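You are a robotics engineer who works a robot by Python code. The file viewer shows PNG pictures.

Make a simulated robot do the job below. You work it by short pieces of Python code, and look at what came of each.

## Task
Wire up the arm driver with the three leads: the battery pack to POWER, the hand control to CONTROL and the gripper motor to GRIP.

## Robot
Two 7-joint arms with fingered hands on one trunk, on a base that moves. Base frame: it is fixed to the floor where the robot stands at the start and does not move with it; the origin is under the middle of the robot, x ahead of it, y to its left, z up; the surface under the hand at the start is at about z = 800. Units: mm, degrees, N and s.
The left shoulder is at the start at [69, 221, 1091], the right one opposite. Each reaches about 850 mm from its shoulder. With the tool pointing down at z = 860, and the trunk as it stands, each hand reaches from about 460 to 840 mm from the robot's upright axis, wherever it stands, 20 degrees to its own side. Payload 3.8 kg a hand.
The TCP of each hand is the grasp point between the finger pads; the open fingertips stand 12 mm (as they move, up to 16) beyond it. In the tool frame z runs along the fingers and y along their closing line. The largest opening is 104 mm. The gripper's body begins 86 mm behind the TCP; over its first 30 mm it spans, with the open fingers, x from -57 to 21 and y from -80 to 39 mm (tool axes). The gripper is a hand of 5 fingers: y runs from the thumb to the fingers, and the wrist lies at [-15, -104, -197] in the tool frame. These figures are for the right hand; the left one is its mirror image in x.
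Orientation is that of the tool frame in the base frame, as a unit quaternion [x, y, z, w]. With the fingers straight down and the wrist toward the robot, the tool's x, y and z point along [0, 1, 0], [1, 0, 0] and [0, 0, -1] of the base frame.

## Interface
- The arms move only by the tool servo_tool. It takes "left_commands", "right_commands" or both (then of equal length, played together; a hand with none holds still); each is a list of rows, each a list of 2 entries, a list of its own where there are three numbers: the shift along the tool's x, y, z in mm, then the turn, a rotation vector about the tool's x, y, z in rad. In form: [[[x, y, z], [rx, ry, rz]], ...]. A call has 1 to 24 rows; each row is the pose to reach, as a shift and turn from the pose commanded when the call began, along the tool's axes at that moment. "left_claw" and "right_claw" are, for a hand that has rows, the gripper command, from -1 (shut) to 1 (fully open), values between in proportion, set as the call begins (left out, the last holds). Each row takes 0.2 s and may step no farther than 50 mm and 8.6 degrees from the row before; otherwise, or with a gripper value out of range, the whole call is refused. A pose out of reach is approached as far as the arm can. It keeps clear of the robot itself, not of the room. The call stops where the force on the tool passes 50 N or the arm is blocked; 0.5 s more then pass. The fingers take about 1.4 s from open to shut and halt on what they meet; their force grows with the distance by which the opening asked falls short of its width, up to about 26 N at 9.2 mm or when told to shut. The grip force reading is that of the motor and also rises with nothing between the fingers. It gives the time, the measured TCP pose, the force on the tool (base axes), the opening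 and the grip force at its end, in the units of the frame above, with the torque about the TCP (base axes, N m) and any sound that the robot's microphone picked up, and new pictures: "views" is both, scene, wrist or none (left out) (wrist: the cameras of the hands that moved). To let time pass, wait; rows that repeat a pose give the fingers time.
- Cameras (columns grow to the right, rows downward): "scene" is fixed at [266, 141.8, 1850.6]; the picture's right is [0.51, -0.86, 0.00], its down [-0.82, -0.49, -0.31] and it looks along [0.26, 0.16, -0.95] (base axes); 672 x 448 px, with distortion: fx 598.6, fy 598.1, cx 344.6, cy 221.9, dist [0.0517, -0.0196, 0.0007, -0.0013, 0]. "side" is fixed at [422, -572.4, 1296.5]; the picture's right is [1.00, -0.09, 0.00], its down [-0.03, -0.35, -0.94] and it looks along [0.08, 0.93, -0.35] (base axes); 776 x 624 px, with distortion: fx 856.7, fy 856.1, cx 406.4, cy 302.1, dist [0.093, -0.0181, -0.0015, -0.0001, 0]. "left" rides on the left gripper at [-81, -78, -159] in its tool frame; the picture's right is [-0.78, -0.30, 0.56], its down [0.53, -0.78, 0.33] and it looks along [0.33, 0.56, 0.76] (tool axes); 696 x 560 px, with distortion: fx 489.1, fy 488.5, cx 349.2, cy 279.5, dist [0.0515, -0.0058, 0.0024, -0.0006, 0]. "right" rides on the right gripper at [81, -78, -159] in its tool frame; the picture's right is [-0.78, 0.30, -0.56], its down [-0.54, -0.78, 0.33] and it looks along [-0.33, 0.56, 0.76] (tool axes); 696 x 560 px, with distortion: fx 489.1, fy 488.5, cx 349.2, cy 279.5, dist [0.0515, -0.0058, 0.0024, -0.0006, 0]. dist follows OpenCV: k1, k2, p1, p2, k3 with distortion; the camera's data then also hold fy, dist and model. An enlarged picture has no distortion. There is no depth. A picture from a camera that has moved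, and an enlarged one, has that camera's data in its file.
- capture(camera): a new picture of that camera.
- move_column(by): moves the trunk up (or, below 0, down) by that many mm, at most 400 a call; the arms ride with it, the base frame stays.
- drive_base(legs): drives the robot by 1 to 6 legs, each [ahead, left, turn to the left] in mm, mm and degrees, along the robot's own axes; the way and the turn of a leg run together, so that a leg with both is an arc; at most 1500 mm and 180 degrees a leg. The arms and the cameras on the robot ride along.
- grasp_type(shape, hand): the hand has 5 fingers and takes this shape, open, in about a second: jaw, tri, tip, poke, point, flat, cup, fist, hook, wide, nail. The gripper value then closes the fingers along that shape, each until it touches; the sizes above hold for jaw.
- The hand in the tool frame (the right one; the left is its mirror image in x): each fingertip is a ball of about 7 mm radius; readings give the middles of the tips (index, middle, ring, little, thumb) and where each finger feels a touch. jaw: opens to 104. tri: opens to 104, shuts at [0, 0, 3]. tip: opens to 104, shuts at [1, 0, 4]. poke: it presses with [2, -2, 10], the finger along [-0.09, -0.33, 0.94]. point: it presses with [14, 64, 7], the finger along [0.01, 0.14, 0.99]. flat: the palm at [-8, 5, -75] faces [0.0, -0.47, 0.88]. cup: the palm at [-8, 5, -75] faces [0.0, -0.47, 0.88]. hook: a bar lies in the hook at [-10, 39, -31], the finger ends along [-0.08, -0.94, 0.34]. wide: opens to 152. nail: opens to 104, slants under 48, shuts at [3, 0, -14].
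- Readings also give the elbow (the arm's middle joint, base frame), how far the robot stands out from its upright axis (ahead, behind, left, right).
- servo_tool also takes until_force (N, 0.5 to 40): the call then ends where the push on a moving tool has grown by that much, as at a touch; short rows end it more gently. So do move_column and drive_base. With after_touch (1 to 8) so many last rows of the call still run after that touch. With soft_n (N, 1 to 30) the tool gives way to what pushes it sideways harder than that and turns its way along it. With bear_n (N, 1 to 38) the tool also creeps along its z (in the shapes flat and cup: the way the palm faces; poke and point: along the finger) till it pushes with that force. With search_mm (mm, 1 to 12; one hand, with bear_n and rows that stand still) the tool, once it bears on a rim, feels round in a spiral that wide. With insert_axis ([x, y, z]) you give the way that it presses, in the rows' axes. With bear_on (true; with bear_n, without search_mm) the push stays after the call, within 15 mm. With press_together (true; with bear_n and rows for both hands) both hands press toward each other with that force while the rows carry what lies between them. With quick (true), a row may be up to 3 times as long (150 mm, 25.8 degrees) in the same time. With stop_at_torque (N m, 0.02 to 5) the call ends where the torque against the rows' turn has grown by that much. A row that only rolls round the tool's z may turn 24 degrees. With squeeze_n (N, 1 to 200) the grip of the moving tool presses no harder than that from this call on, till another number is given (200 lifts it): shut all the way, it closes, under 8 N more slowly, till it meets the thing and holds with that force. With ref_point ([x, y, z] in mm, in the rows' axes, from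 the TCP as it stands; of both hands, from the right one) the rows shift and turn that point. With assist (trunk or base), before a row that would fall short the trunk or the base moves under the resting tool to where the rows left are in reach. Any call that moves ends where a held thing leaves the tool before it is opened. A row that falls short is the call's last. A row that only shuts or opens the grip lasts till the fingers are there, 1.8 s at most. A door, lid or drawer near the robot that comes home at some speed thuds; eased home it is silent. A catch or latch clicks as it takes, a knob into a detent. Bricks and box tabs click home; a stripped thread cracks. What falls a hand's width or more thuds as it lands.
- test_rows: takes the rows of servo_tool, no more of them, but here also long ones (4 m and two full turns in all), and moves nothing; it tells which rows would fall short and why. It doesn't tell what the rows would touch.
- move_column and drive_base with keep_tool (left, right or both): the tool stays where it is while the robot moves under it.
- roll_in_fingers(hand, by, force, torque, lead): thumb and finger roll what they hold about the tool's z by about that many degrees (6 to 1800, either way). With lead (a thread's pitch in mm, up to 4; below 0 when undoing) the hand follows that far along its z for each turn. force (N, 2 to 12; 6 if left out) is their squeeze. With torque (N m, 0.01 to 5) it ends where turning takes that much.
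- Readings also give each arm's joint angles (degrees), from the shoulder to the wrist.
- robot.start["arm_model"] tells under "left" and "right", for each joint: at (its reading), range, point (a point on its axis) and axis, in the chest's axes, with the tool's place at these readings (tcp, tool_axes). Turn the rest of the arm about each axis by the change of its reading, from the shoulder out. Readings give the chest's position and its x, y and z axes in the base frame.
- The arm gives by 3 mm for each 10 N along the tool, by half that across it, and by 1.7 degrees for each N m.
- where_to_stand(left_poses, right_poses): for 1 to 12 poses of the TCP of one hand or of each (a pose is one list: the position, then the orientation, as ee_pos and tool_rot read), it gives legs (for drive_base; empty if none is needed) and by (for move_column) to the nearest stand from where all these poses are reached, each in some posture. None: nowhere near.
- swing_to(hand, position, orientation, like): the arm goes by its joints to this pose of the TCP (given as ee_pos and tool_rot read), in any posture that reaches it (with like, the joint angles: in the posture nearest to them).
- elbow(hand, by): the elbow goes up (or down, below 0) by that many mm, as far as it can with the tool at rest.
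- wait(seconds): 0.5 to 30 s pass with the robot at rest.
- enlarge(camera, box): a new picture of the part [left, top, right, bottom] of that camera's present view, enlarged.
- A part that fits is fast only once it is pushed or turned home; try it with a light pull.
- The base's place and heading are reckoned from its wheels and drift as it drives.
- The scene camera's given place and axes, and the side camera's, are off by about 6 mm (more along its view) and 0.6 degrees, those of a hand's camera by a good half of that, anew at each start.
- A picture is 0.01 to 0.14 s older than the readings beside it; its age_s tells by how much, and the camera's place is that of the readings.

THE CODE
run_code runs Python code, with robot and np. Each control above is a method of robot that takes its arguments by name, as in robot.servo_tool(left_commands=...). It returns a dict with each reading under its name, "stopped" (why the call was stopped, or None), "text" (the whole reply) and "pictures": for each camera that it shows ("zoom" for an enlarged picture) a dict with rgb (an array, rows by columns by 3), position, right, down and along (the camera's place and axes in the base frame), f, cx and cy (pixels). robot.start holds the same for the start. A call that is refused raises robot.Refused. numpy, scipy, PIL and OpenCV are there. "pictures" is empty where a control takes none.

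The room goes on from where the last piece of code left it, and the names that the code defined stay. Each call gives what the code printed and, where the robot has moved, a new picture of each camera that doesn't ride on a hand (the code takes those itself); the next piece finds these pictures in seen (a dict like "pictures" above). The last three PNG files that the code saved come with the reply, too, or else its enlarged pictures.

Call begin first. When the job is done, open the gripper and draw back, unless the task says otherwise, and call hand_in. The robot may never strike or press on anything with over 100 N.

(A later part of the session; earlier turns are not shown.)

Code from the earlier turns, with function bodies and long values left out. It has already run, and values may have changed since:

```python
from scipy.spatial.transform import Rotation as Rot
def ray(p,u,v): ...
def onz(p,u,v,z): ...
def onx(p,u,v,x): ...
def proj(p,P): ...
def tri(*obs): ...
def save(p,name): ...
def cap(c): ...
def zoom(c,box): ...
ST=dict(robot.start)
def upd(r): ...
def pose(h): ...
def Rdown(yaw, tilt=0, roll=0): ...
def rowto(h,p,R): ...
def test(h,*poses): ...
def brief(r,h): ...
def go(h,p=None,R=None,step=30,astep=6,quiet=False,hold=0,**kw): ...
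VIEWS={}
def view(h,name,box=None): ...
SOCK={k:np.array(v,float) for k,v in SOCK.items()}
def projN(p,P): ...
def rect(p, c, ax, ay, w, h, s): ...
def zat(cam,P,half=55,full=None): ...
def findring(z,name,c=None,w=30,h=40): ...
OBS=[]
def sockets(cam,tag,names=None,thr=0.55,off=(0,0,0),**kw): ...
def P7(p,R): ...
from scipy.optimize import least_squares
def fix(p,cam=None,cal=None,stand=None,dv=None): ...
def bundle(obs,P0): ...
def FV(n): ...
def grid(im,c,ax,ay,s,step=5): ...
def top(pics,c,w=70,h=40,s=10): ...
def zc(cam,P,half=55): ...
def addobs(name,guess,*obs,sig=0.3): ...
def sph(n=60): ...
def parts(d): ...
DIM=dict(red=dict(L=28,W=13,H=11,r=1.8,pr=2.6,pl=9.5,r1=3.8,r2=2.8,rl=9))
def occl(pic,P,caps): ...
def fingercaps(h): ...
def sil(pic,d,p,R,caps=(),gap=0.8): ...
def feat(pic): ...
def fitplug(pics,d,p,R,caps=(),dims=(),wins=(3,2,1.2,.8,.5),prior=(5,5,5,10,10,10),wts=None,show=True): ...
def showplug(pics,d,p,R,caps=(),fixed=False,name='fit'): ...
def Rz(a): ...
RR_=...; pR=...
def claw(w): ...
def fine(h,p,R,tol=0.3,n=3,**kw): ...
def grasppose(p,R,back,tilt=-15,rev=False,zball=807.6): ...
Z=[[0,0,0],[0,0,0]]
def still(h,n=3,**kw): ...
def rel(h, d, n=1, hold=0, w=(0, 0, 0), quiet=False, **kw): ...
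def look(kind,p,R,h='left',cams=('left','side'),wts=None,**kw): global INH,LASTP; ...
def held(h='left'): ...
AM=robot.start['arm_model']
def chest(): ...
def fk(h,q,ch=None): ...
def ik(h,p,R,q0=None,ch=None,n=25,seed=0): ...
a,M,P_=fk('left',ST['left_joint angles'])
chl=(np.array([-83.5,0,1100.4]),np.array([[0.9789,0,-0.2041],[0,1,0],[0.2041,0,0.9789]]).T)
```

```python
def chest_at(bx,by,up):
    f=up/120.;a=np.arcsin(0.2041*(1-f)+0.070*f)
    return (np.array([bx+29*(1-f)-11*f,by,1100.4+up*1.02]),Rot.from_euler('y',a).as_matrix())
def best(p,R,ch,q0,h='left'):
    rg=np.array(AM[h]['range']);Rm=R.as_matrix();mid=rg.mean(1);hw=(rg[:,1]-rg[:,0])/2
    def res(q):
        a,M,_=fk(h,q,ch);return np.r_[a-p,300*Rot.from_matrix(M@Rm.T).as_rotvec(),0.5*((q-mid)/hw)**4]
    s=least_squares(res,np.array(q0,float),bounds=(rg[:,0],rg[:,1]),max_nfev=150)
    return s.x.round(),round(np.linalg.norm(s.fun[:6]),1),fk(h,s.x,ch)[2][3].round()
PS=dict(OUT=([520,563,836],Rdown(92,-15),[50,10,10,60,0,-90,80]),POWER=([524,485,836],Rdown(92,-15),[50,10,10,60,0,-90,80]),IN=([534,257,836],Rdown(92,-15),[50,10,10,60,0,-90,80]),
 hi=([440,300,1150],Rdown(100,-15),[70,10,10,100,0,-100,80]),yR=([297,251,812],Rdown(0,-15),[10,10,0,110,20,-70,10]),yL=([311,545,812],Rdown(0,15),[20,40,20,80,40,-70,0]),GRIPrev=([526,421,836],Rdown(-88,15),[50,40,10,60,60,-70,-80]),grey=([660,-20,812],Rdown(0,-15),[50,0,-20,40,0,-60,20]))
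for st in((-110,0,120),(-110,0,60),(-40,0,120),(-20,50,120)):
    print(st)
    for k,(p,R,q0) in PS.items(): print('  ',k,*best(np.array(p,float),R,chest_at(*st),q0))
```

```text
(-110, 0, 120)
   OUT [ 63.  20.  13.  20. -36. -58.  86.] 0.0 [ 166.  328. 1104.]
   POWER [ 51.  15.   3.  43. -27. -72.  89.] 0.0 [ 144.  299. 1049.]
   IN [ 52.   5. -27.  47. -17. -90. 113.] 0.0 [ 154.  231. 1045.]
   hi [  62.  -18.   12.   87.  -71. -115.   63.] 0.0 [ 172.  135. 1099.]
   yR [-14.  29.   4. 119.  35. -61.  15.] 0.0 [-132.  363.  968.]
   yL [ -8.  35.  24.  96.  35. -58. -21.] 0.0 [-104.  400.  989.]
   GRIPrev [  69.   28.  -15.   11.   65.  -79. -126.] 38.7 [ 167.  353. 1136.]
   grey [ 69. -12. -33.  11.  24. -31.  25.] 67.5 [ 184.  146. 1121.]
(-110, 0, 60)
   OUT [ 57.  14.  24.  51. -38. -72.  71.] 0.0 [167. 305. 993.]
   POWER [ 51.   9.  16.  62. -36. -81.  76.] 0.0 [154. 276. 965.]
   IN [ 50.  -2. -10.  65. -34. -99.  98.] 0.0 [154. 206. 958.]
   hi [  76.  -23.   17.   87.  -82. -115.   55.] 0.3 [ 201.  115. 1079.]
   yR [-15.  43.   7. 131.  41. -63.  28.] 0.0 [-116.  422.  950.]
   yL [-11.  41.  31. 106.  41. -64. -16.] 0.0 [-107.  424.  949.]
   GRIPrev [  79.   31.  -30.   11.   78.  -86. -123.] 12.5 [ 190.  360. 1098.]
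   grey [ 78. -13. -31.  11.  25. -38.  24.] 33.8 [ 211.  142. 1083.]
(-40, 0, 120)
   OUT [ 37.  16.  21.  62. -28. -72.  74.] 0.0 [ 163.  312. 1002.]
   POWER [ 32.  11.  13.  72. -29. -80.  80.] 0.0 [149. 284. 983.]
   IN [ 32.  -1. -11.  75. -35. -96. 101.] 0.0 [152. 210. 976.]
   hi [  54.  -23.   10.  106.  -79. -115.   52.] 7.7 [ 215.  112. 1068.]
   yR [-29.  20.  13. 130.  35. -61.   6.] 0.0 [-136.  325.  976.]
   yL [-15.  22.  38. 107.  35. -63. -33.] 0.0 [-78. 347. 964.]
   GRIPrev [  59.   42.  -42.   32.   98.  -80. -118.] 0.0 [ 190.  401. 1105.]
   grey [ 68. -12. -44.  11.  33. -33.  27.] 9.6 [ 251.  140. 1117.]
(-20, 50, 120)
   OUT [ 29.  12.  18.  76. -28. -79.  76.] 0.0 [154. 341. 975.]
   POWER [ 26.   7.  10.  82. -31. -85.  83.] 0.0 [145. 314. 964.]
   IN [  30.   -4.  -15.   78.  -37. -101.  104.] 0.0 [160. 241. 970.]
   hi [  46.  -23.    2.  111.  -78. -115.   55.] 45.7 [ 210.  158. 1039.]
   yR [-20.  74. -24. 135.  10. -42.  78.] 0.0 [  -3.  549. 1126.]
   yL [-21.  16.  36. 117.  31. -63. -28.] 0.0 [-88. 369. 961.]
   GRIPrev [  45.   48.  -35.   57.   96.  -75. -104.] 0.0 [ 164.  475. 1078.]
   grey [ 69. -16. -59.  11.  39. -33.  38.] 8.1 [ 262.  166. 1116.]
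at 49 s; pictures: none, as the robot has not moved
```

```python
r=upd(robot.move_column(by=-25,keep_tool='left'));brief(r,'left')
r=upd(robot.drive_base(legs=[[75,0,0]],keep_tool='left'));brief(r,'left');print(r['robot x, y, heading'],r['chest position'],r['right_ee_pos'])
r=go('left',[425,300,950],Rdown(25,-15),step=15,astep=4,hold=2)
view('left','v11')
```

```text
t 49.8 stop None pos [430.6, 277.4, 879.0] F [-1.0, -0.3, 0.7] T [-0.02, -0.03, 0.02] open 8.8 g 12.0 elb [16.1, 315.4, 931.0] q [18.4, 18.3, 5.2, 104.2, 26.1, -79.4, 14.0]
   >> left_touch: [[-1.4, 5.3, 3.7], -, -, -, [-1.0, -6.9, 3.1]]
t 51.8 stop None pos [430.5, 276.8, 877.3] F [-0.1, 0.3, -1.0] T [-0.04, 0.01, 0.0] open 8.8 g 11.3 elb [19.6, 318.9, 921.6] q [4.0, 18.4, 10.8, 120.3, 28.2, -81.7, 15.1]
   >> left_touch: [[-0.9, 6.2, 3.6], -, -, -, [-0.7, -7.2, 3.2]]
[-35.8, -1.9, 0.2] [-40.4, 0.5, 1199.2] [373.7, -121.7, 1236.2]
t 53.5 stop None pos [423.6, 298.4, 950.8] F [-0.93, 0.23, -0.01] T [0.0, 0.01, 0.05] open 8.8 g 12.0 elb [48.4, 318.2, 924.2] q [9.9, 18.0, 12.0, 129.0, 17.9, -95.6, 30.9]
   >> left_touch: [[-1.3, 6.4, 4.0], -, -, -, [-1.3, -7.1, 3.0]]
   err [-1.4 -1.6  0.8] [-0.35 -0.31  0.17]
at 54 s; pictures: scene, side, v11.png
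```

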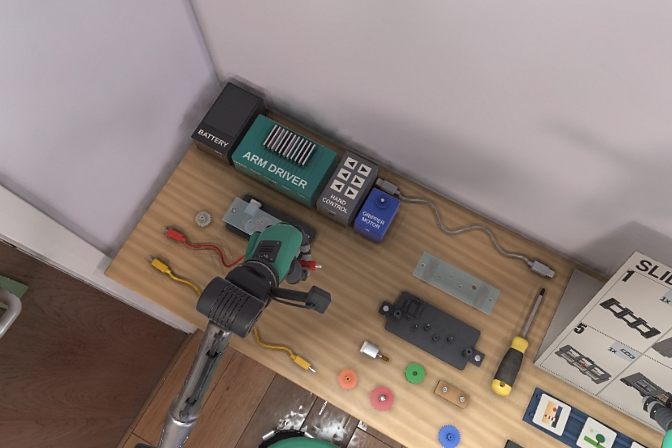

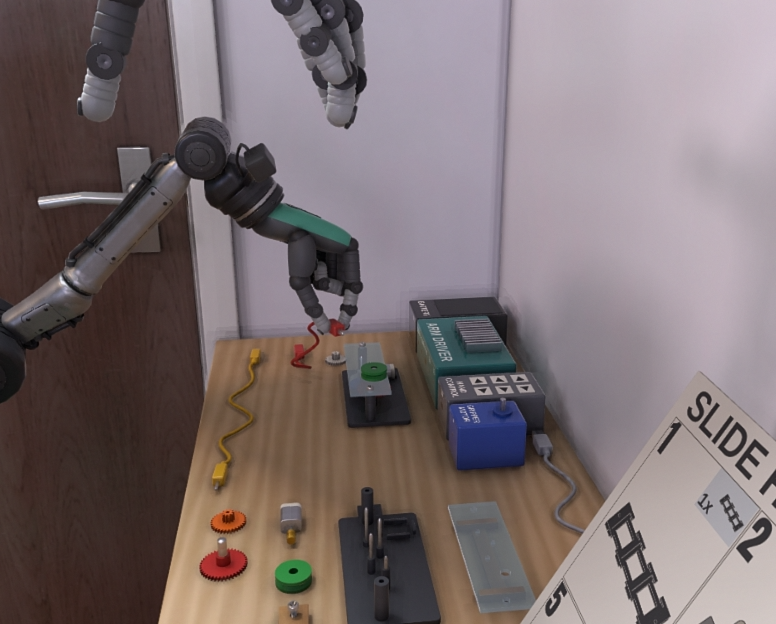

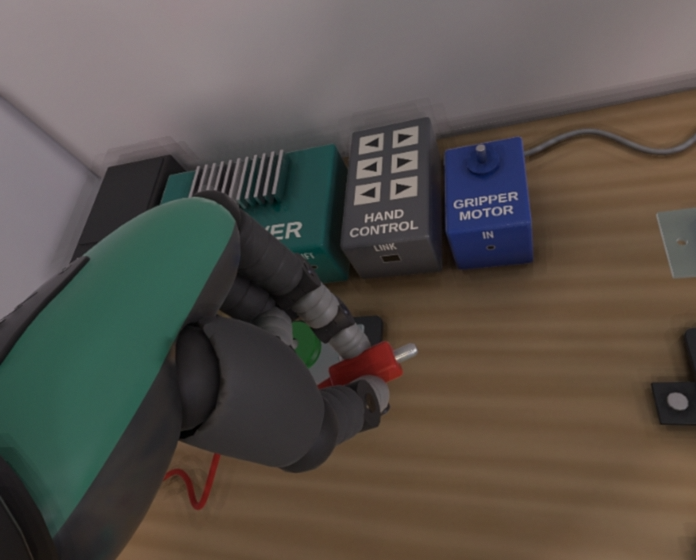

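```python
n0=len(OBS);o=sockets('left','v11',names=['LINK','IN'])
print(test('left',([390,380,1050],Rdown(30,-35)),([390,420,1160],Rdown(40,-55))))
r=go('left',[390,380,1050],Rdown(30,-35),step=12,astep=3,hold=1)
r=go('left',[390,420,1160],Rdown(40,-55),step=12,astep=3,hold=3)
save(o,'socks')
```

```text
every row is in reach
left fingertips at the last pose, as now bent (base frame): [[403.0, 425.0, 1159.0], [356.0, 461.0, 1187.0], [345.0, 471.0, 1178.0], [337.0, 478.0, 1171.0], [385.0, 411.0, 1160.0]]
t 56.9 stop None pos [392.2, 381.8, 1050.4] F [0.0, -0.4, -0.3] T [0.0, 0.02, -0.01] open 8.8 g 12.0 elb [65.1, 347.5, 940.6] q [14.4, 22.4, 38.2, 128.4, 45.0, -102.1, 33.1]
   >> left_touch: [[-1.6, 6.0, 4.7], -, -, -, [-0.1, -7.0, 3.0]]
   err [2.2 1.8 0.4] [ 0.16 -0.04  0.02]
t 59.6 stop None pos [390.3, 420.1, 1158.5] F [-0.02, -0.06, -0.39] T [0.0, 0.02, -0.01] open 10.1 g 11.8 elb [74.0, 392.8, 972.4] q [19.4, 31.3, 47.3, 125.5, 58.6, -98.9, 52.6]
   >> left_touch: [[-1.7, 5.4, 2.8], -, -, -, [-0.7, -8.5, 2.5]]
   err [ 0.3  0.1 -1.5] [-0.17  0.42 -0.07]
at 60 s; pictures: scene, side, socks.png
```

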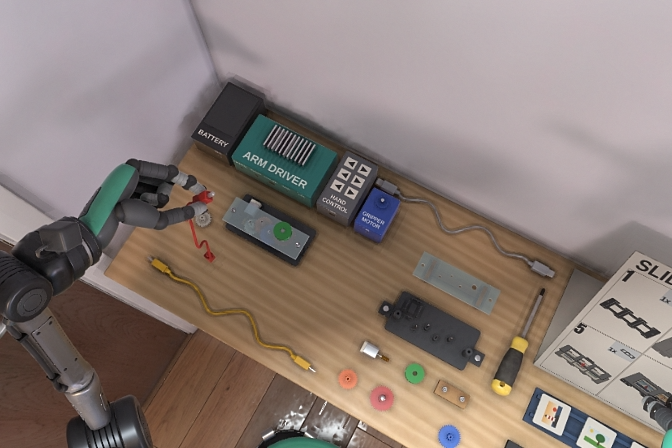

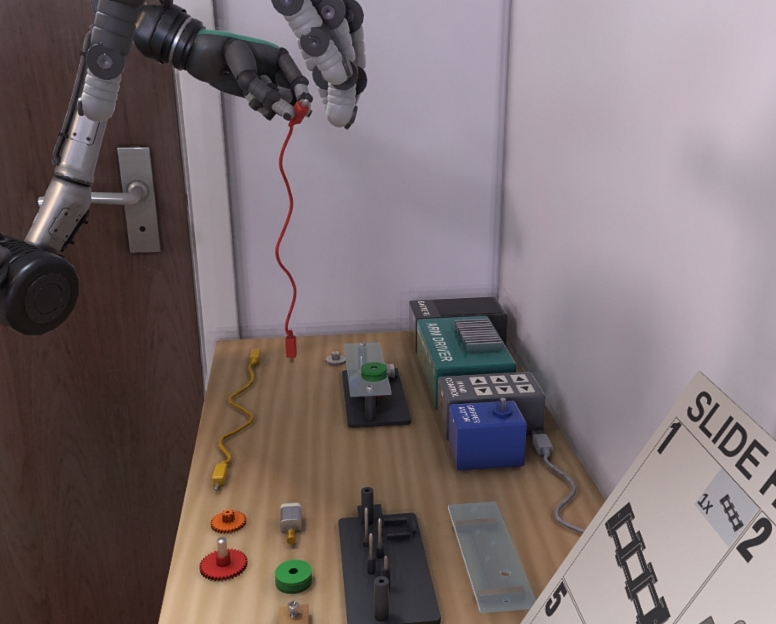

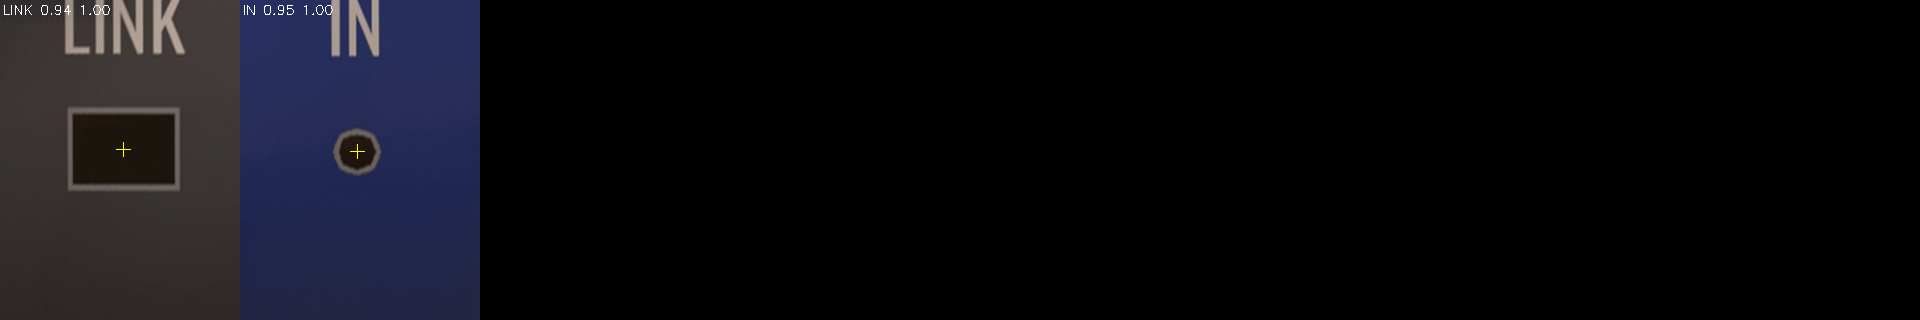

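```python
def SS(): return fix(dict(seen['scene'],cam='scene')),fix(dict(seen['side'],cam='side'))
s_,d_=SS();print(tri((s_,213,262),(d_,291,360)))
print(test('left',([420,285,1150],Rdown(85,-55))))
r=go('left',[420,285,1150],Rdown(85,-55),step=8,astep=2.5,hold=3)
r=upd(robot.wait(seconds=1.5))
```

```text
(array([365.77, 457.73, 834.66]), [1.18, 1.18])
left hand would fall short: row 1 (row 1: joint 4 at its end (1 is at the shoulder); short by 76.0 mm and 25.0 degrees; another posture of the arm reaches the last pose; with assist the robot looks for a place from which the rows are in reach)
left fingertips at the last pose, as now bent (base frame): [[425.0, 293.0, 1151.0], [366.0, 287.0, 1177.0], [351.0, 287.0, 1168.0], [341.0, 286.0, 1161.0], [422.0, 271.0, 1152.0]]
t 65.0 stop None pos [404.8, 358.2, 1157.1] F [0.2, -0.1, -0.6] T [0.03, 0.01, 0.0] open 9.8 g 11.7 elb [67.3, 379.3, 958.3] q [15.9, 30.1, 29.4, 143.9, 29.3, -99.0, 80.8]
   >> left_touch: [[-2.1, 5.4, 2.9], -, -, -, [-1.6, -7.3, 3.0]]
   >> left hand out of reach, approached as far as the arm can: row 10 (row 10: joint 4 at its end (1 is at the shoulder); short by 8.0 mm and 2.0 degrees)
   err [-15.2  73.2   7.1] [ -0.04   0.12 -24.02]
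at 67 s; pictures: scene, side
```

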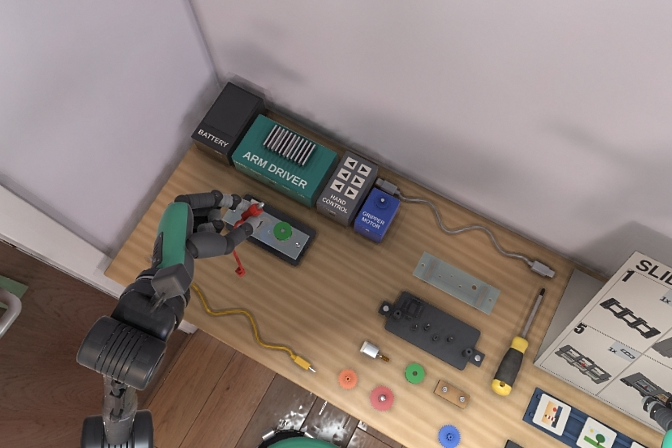

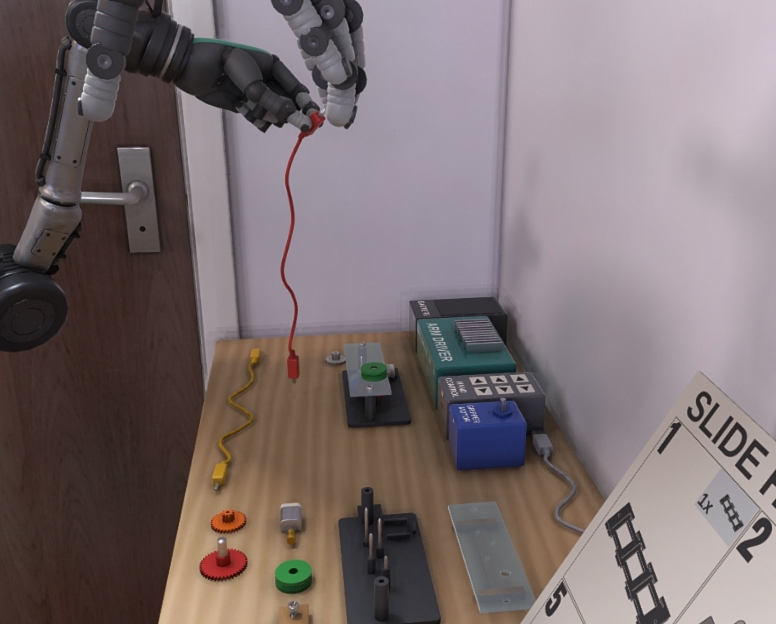

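```python
def ok(h,*poses):
    t=test(h,*poses);g=t.startswith('every row is in reach')
    if not g: print(t.split('\n')[0])
    return g
for tgt in [([435,265,1150],Rdown(60,-30)),([430,265,1150],Rdown(45,-30)),([425,255,1150],Rdown(30,-30))]:
    if ok('left',tgt):
        r=go('left',*tgt,step=8,astep=2.5,hold=3);break
r=upd(robot.wait(seconds=1.5))
```

```text
t 73.2 stop None pos [434.8, 263.8, 1149.3] F [-0.21, -0.51, -0.31] T [-0.01, 0.01, 0.01] open 8.7 g 11.6 elb [152.5, 460.2, 1119.6] q [60.1, 57.2, -28.0, 131.3, 44.1, -115.1, 108.0]
   >> left_touch: [[-1.9, 5.7, 4.0], -, -, -, [-1.3, -6.8, 3.5]]
   err [-0.2 -1.2 -0.7] [-0.02  0.23 -0.15]
at 75 s; pictures: scene, side
```

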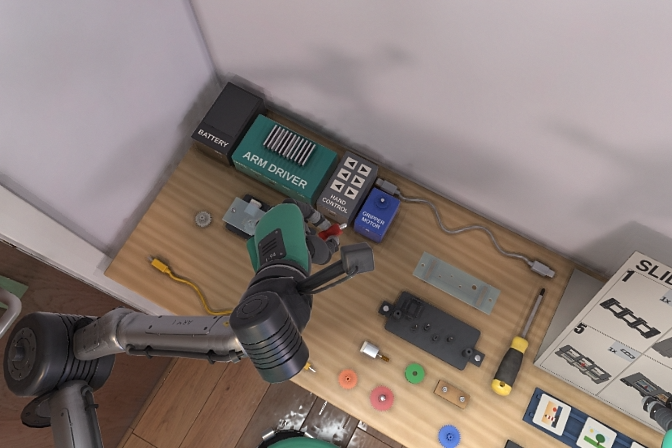

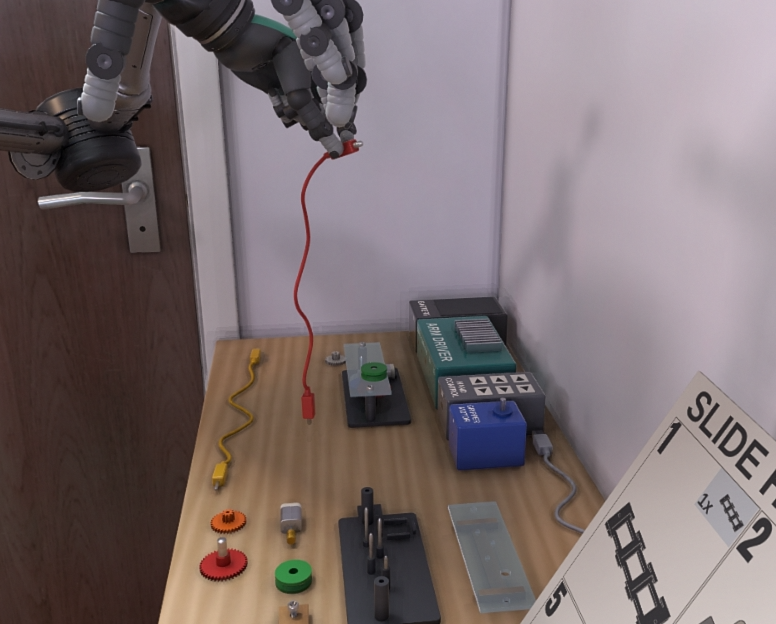

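```python
way=[([425,275,1115],Rdown(55,-30)),([425,350,1075],Rdown(55,-30)),([425,440,1010],Rdown(60,-25)),([440,510,940],Rdown(70,-20))]
if ok('left',*way):
    for w in way:
        r=go('left',*w,step=10,astep=2.5)
        if r['stopped'] or r['left_elbow'][1]>515: break
view('left','v12')
```

```text
t 79.2 stop None pos [423.8, 274.2, 1114.2] F [-0.5, 0.0, -0.7] T [-0.01, -0.03, -0.01] open 8.8 g 11.6 elb [94.3, 489.5, 1136.8] q [50.3, 70.0, -24.9, 136.0, 49.4, -100.5, 108.7]
   >> left_touch: [[-1.4, 5.8, 4.2], -, -, -, [-1.3, -6.7, 3.0]]
   err [-1.2 -0.8 -0.8] [ 0.2 -0.  -0.4]
t 81.5 stop None pos [426.0, 349.2, 1075.6] F [0.4, -0.4, -1.1] T [-0.02, 0.0, 0.01] open 8.0 g 11.6 elb [1.6, 511.2, 1240.9] q [36.9, 99.5, -25.8, 133.7, 57.4, -68.4, 113.2]
   >> left_touch: [[-1.2, 6.7, 4.1], -, -, -, [-0.7, -7.0, 3.0]]
   err [ 1.  -0.8  0.6] [0.21 0.05 0.12]
t 84.2 stop None pos [426.3, 440.8, 1010.0] F [0.0, 0.0, -0.5] T [-0.05, -0.01, 0.06] open 9.0 g 12.0 elb [-11.6, 506.0, 1262.3] q [33.6, 106.1, -38.1, 124.7, 53.3, -55.1, 112.7]
   >> left_touch: [[-2.3, 5.7, 4.8], -, -, -, [-1.6, -7.1, 2.4]]
   err [1.3 0.8 0. ] [-0.17 -0.44 -0.28]
t 87.2 stop None pos [439.4, 508.9, 939.2] F [-0.9, 0.4, -0.7] T [-0.02, -0.02, 0.01] open 9.0 g 11.7 elb [20.4, 512.9, 1200.0] q [28.8, 93.5, -37.9, 110.4, 46.1, -62.8, 111.4]
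   >> left_touch: [[-1.6, 6.7, 3.1], -, -, -, [-1.8, -7.0, 2.6]]
   err [-0.6 -1.1 -0.8] [-0.07  0.5   0.33]
at 87 s; pictures: scene, side, v12.png
```

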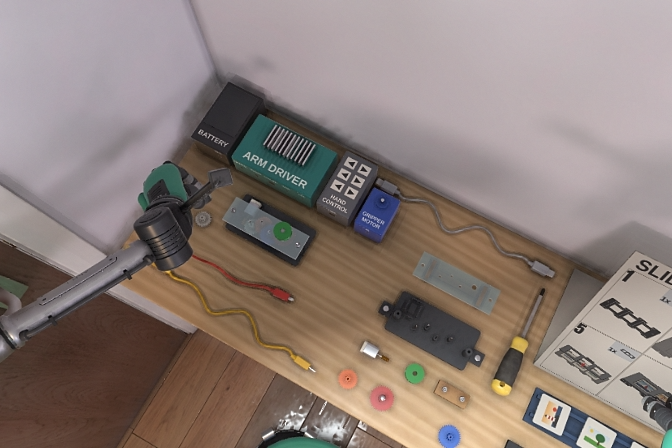

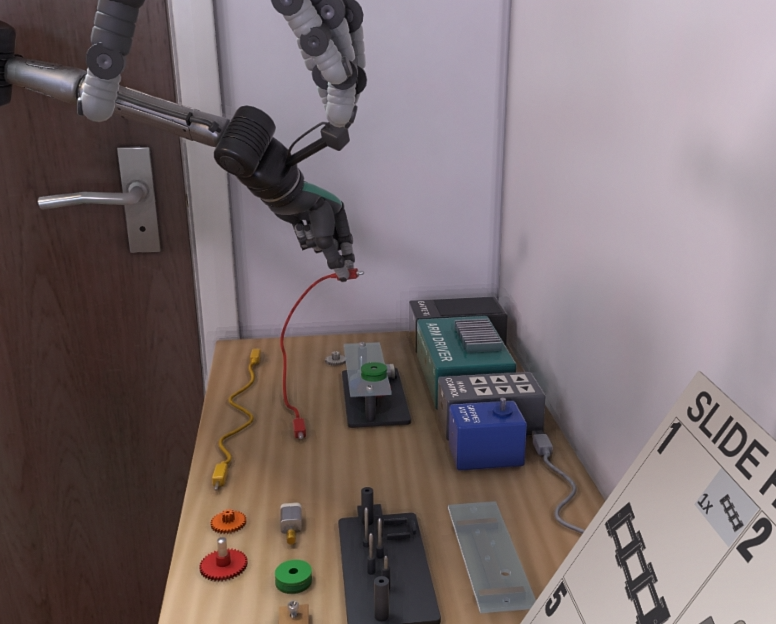

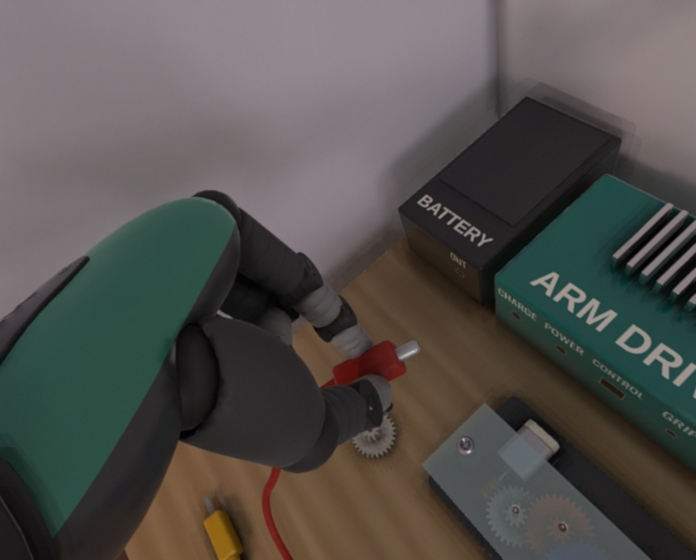

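```python
o1=sockets('left','v12',names=['OUT','CHARGE','POWER','CONTROL'])
r=go('left',[480,560,880],Rdown(92,-15),step=10,astep=2.5,hold=2)
o2=sockets('left','v13',names=['OUT','CHARGE'])
def restand(obs):
    def res(x):
        out=[]
        for o in obs:
            q=fix(o['pic']);P=Rz(x[3]).apply(SOCK[o['name']]-[540,420,828])+[540,420,828]+x[:3]
            out+=list((proj(q,P)-o['uv'])*((P-q['position'])@q['along'])/q['f']/0.2)
        return np.r_[out,x[2]/0.3,x[3]/0.3]
    s=least_squares(res,np.zeros(4),loss='soft_l1');print(s.x,(s.fun*.2).round(2));return s.x
x=restand(OBS[n0:])
save(np.vstack([o1,o2]),'socks')
```

```text
t 89.8 stop None pos [481.4, 559.7, 882.0] F [0.57, 0.15, -0.23] T [-0.02, 0.01, 0.0] open 9.0 g 11.4 elb [90.6, 482.9, 1095.7] q [38.8, 66.4, -37.8, 85.2, 31.3, -82.4, 110.7]
   >> left_touch: [[-1.8, 5.8, 3.8], -, -, -, [-2.4, -6.8, 2.6]]
   err [ 1.4 -0.3  2. ] [-0.12 -0.29 -0.17]
[ 0.7  -0.2   0.04 -0.04] [ 0.61 -0.09  0.38  0.01 -1.49 -0.14 -1.62 -0.14 -1.67 -0.12 -1.69 -0.07  0.69  0.36  0.89  0.7   0.02 -0.03]
at 90 s; pictures: scene, side, socks.png
```

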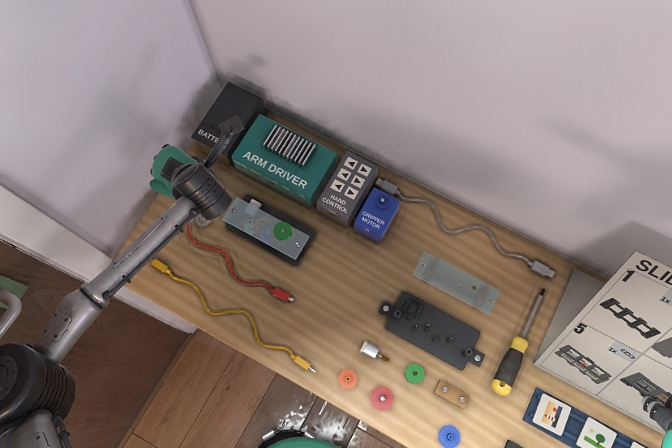

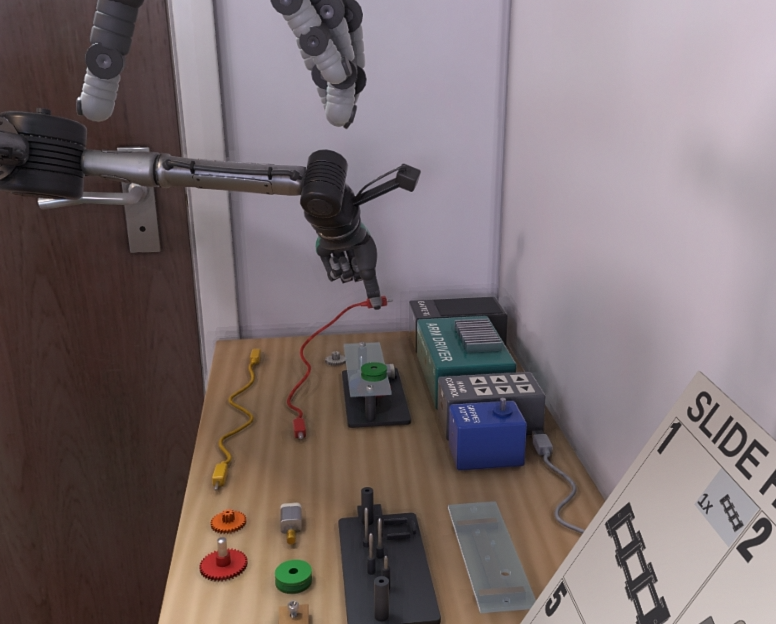

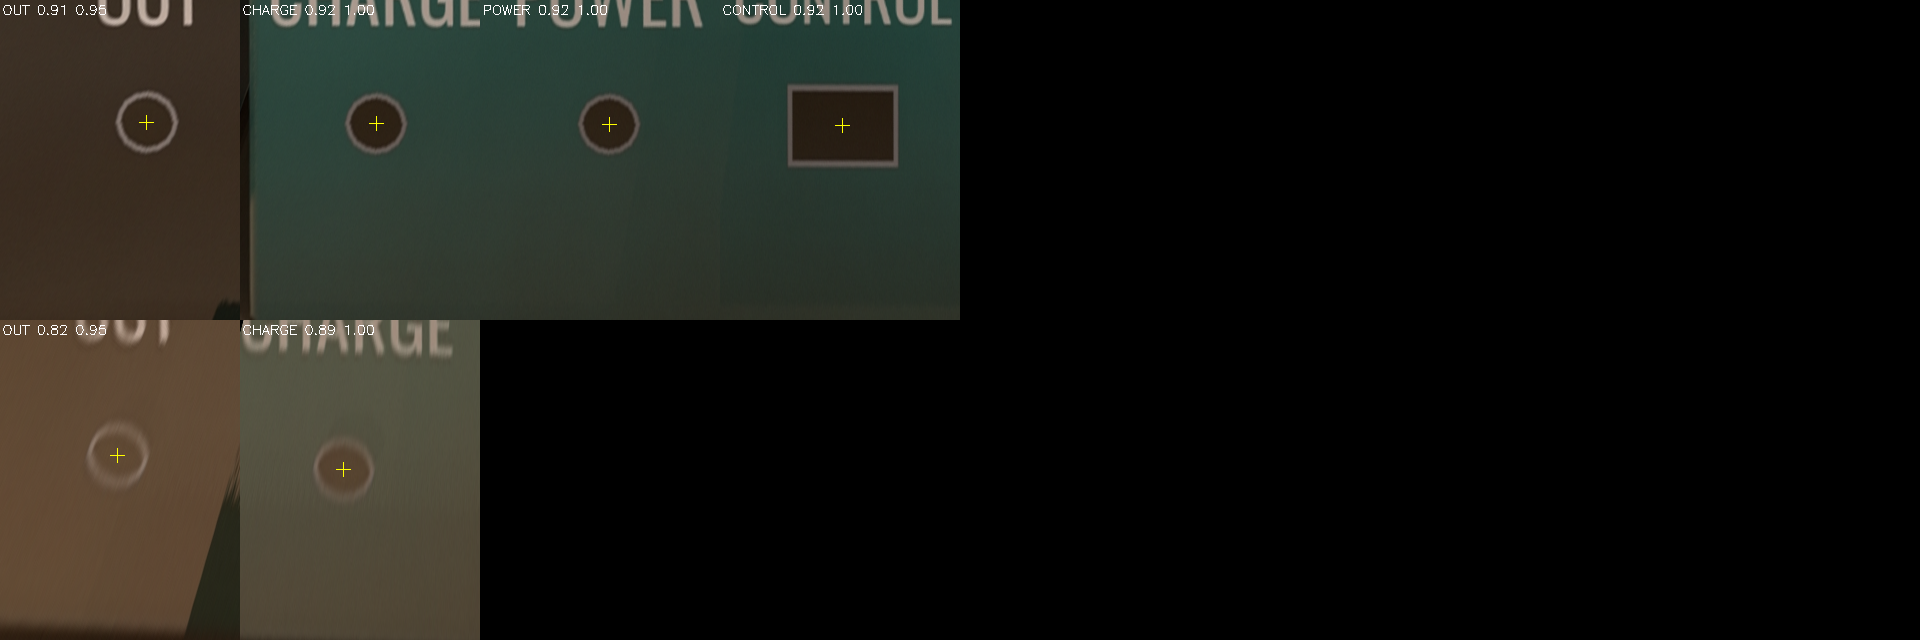

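```python
WOFF=np.zeros(3)
_fix=fix
def fix(p,cam=None,cal=None,stand=None,dv=None):
    q=_fix(p,cam,cal,stand,dv)
    if cal is None and (cam or p['cam'])=='left' and p.get('woff') is not None: q['position']=q['position']+p['woff']
    return q
_zc=zc
def zc(cam,P,half=55):
    z=_zc(cam,P,half)
    if z is not None and cam=='left': z['woff']=WOFF.copy()
    return z
AX=Rz(2.49).apply([1,0,0]);LAT=Rz(2.49).apply([0,1,0])
def refsock(*names):
    global WOFF
    offs=[];ims=[]
    for nm in names:
        z=_zc('left',SOCK[nm],60)
        if z is None: continue
        q=_fix(z);q['position']=q['position']+WOFF
        mx,uv,P,im=findring(q,nm,w=24,h=44);ims.append(im)
        o,d=ray(q,*uv);e=SOCK[nm]-o;e=e-d*(e@d);print(nm,round(mx,2),e)
        if mx>0.55: offs.append(e)
    if offs: WOFF=WOFF+np.mean(offs,0)
    print('WOFF',WOFF);save(np.hstack(ims),'socks')
def rep(kind,nm,q,Rq):
    tip=q+Rq.apply([DIM[kind]['pl'],0,0]);e=tip-SOCK[nm];f=q-SOCK[nm]
    print('tip: along %.2f lat %.2f up %.2f | front: along %.2f lat %.2f up %.2f'%(e@AX,e@LAT,e[2],f@AX,f@LAT,f[2]),'ypr',(Rz(-2.49)*Rq).as_euler('ZYX',degrees=True))
def lookat(kind,nm,**kw):
    global INH
    q,Rq=held();q,Rq,d=look(kind,q+WOFF,Rq,**kw)
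    INH=(INH[0]-pose('left')[1].inv().apply(WOFF),INH[1]);rep(kind,nm,q,Rq);return q,Rq
def tcpfor(kind,nm,along,lat=0,up=0,roll=None,pitch=0):
    # tool pose that puts the plug's tip at this place before the socket
    if roll is None: roll=(Rz(-2.49)*held()[1]).as_euler('ZYX',degrees=True)[2]
    Rp=Rot.from_euler('ZYX',[2.49,pitch,roll],degrees=True)
    f=SOCK[nm]+AX*along+LAT*lat+[0,0,up]-Rp.apply([DIM[kind]['pl'],0,0])-WOFF
    Rt=Rp*INH[1].inv();return f-Rt.apply(INH[0]),Rt
refsock('OUT','CHARGE')
q,Rq=lookat('red','OUT',wins=(4,3,2,1.2,.8,.5))
```

```text
OUT 0.81 [-0.37 -0.43 -0.18]
CHARGE 0.88 [-0.3  -0.71 -0.14]
WOFF [-0.33 -0.57 -0.16]
plug front [497.77 559.18 875.62] ypr [ 2.41 -6.5  -3.04] tip [507.01 559.57 876.67] med 0.057 {}
in hand [-14.08  -1.03  10.47]
tip: along -29.52 lat -2.56 up 48.08 | front: along -38.77 lat -2.55 up 47.03 ypr [-0.08 -6.5  -3.04]
at 90 s; pictures: socks.png, fit.png
```

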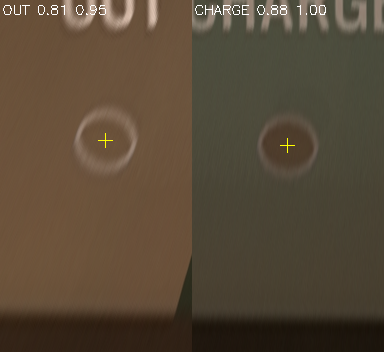

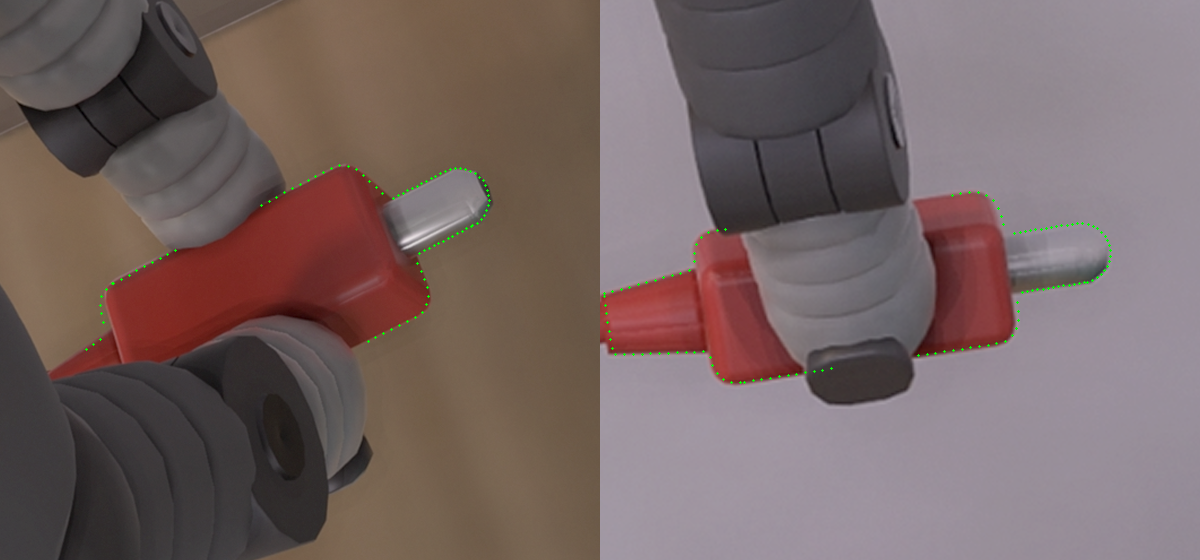

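```python
p,R=tcpfor('red','OUT',-22,up=10);r=go('left',p,R,step=8,astep=2)
p,R=tcpfor('red','OUT',-8);r=go('left',p,R,step=4,astep=2,hold=2)
q,Rq=lookat('red','OUT')
save(zc('side',SOCK['OUT']-[40,0,0],80),'a')
```

```text
t 91.4 stop None pos [489.3, 564.8, 845.4] F [0.1, -0.7, 0.1] T [-0.01, 0.01, -0.04] open 9.0 g 11.5 elb [121.2, 460.7, 1078.0] q [43.7, 58.5, -40.8, 73.7, 28.1, -83.5, 103.7]
   >> left_touch: [[-3.0, 6.1, 4.2], -, -, -, [-2.4, -7.4, 3.2]]
   err [-0.25  2.21 -1.42] [ 0.27 -0.04  0.14]
t 93.0 stop None pos [503.4, 562.0, 837.6] F [0.12, -0.58, -0.17] T [0.01, 0.02, -0.02] open 9.0 g 11.6 elb [133.0, 450.8, 1073.0] q [45.9, 54.9, -41.6, 69.0, 26.0, -82.4, 102.7]
   >> left_touch: [[-1.5, 5.2, 4.2], -, -, -, [-2.6, -6.6, 3.2]]
   err [-0.14 -1.16  0.77] [ 0.   -0.05  0.14]
plug front [519.18 559.8  830.46] ypr [ 2.27 -0.55 -1.45] tip [528.48 560.17 830.55] med 0.097 {}
in hand [-14.41  -2.77   9.46]
tip: along -8.05 lat -2.90 up 1.96 | front: along -17.36 lat -2.86 up 1.87 ypr [-0.22 -0.55 -1.45]
at 93 s; pictures: scene, side, fit.png, a.png
```

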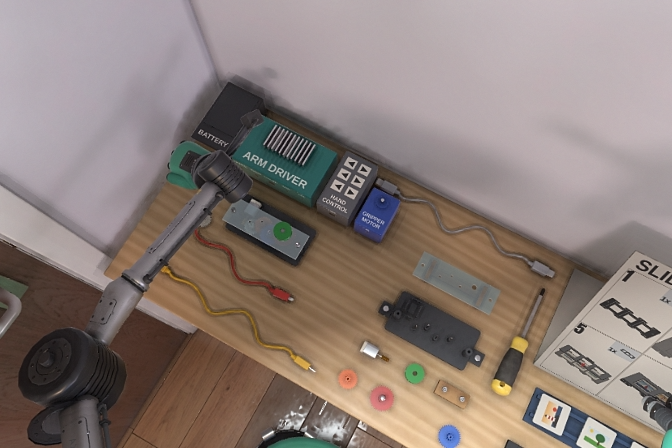

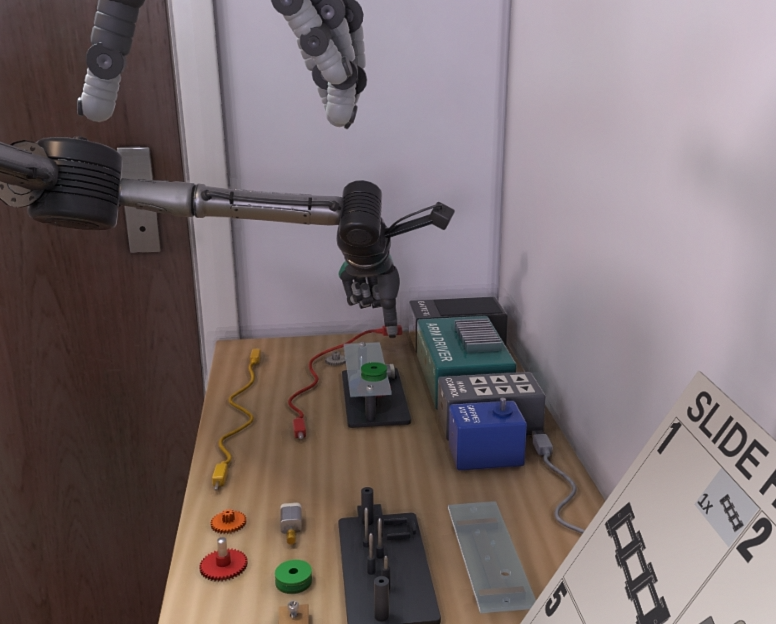

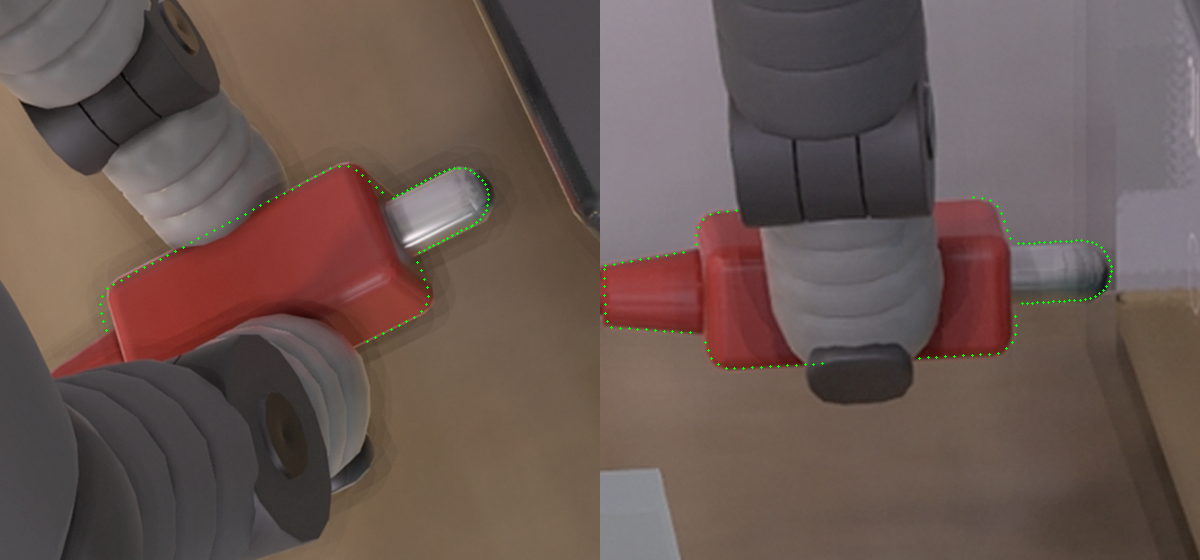

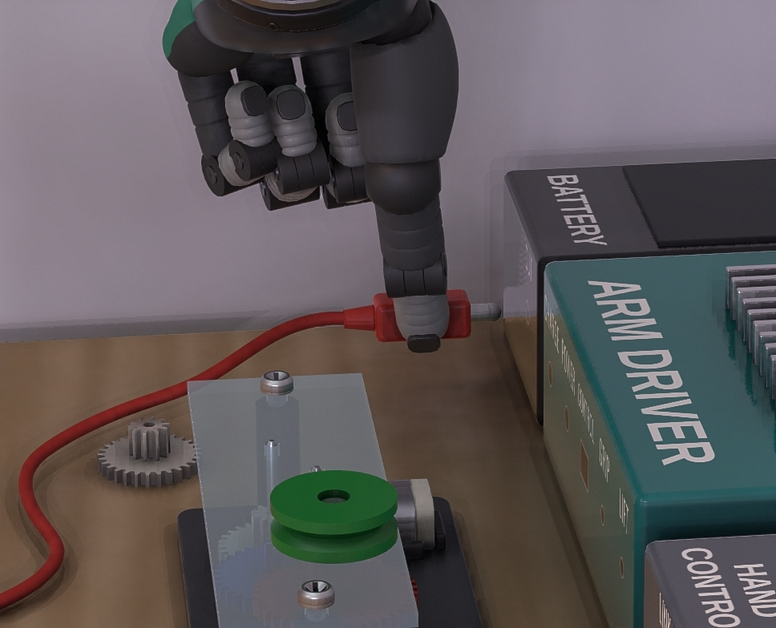

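```python
r=robot.capture(camera='left');print(r.keys(),r['text'])
pic=r['pictures']['left'];pt,Rt=pose('left')
print(Rt.inv().apply(pic['position']-pt),pic['age_s'],ST['left_fingertips'])
r=upd(robot.wait(seconds=0.5));brief(r,'left')
pic=cap('left');pt,Rt=pose('left');print(Rt.inv().apply(pic['position']-pt),Rt.inv().apply(pic['along']))
for k in VIEWS:
    v=VIEWS[k];print(k,v['tcp'][1].inv().apply(v['position']-v['tcp'][0]))
q,Rq=lookat('red','OUT')
```

```text
dict_keys(['stopped', 'text', 'taken', 'pictures']) taken
[ -80.3   -79.44 -157.53] 0.039 [[-2.3, 10.8, 3.8], [9.0, -1.8, -59.4], [25.6, -3.4, -66.2], [36.9, -5.5, -71.2], [-1.2, -12.2, 3.5]]
t 93.5 stop None pos [503.5, 561.9, 837.6] F [0.03, -0.13, -0.2] T [-0.01, -0.03, 0.0] open 9.0 g 12.0 elb [133.0, 450.8, 1073.0] q [46.0, 54.9, -41.6, 69.0, 26.0, -82.4, 102.7]
   >> left_touch: [[-2.3, 6.1, 3.9], -, -, -, [-1.2, -7.4, 2.9]]
[ -80.31  -79.44 -157.63] [0.33 0.56 0.76]
L0 [ -81.2  -77.8 -158.6]
A [ -81.2  -77.8 -158.6]
B [ -81.2  -77.8 -158.6]
C [ -81.2  -77.8 -158.6]
v1 [ -81.62  -77.54 -158.21]
v2 [ -81.5   -78.87 -156.65]
v3 [ -78.53  -77.06 -156.96]
v4 [ -82.85  -77.63 -157.48]
v5 [ -80.97  -77.57 -158.38]
v6 [ -80.98  -79.02 -157.5 ]
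v7 [ -81.14  -77.97 -158.25]
v8 [ -81.96  -76.45 -159.07]
v9 [ -81.79  -79.04 -157.58]
g9 [ -81.79  -79.04 -157.58]
v10 [ -80.93  -78.02 -160.18]
v11 [ -80.35  -77.38 -158.41]
v12 [ -83.55  -78.23 -157.82]
plug front [519.3  559.59 830.86] ypr [ 2.44 -0.51 -1.64] tip [528.6  559.99 830.94] med 0.098 {}
in hand [-14.48  -2.89   9.07]
tip: along -7.94 lat -3.09 up 2.35 | front: along -17.25 lat -3.08 up 2.27 ypr [-0.05 -0.51 -1.64]
at 93 s; pictures: scene, side, fit.png
```

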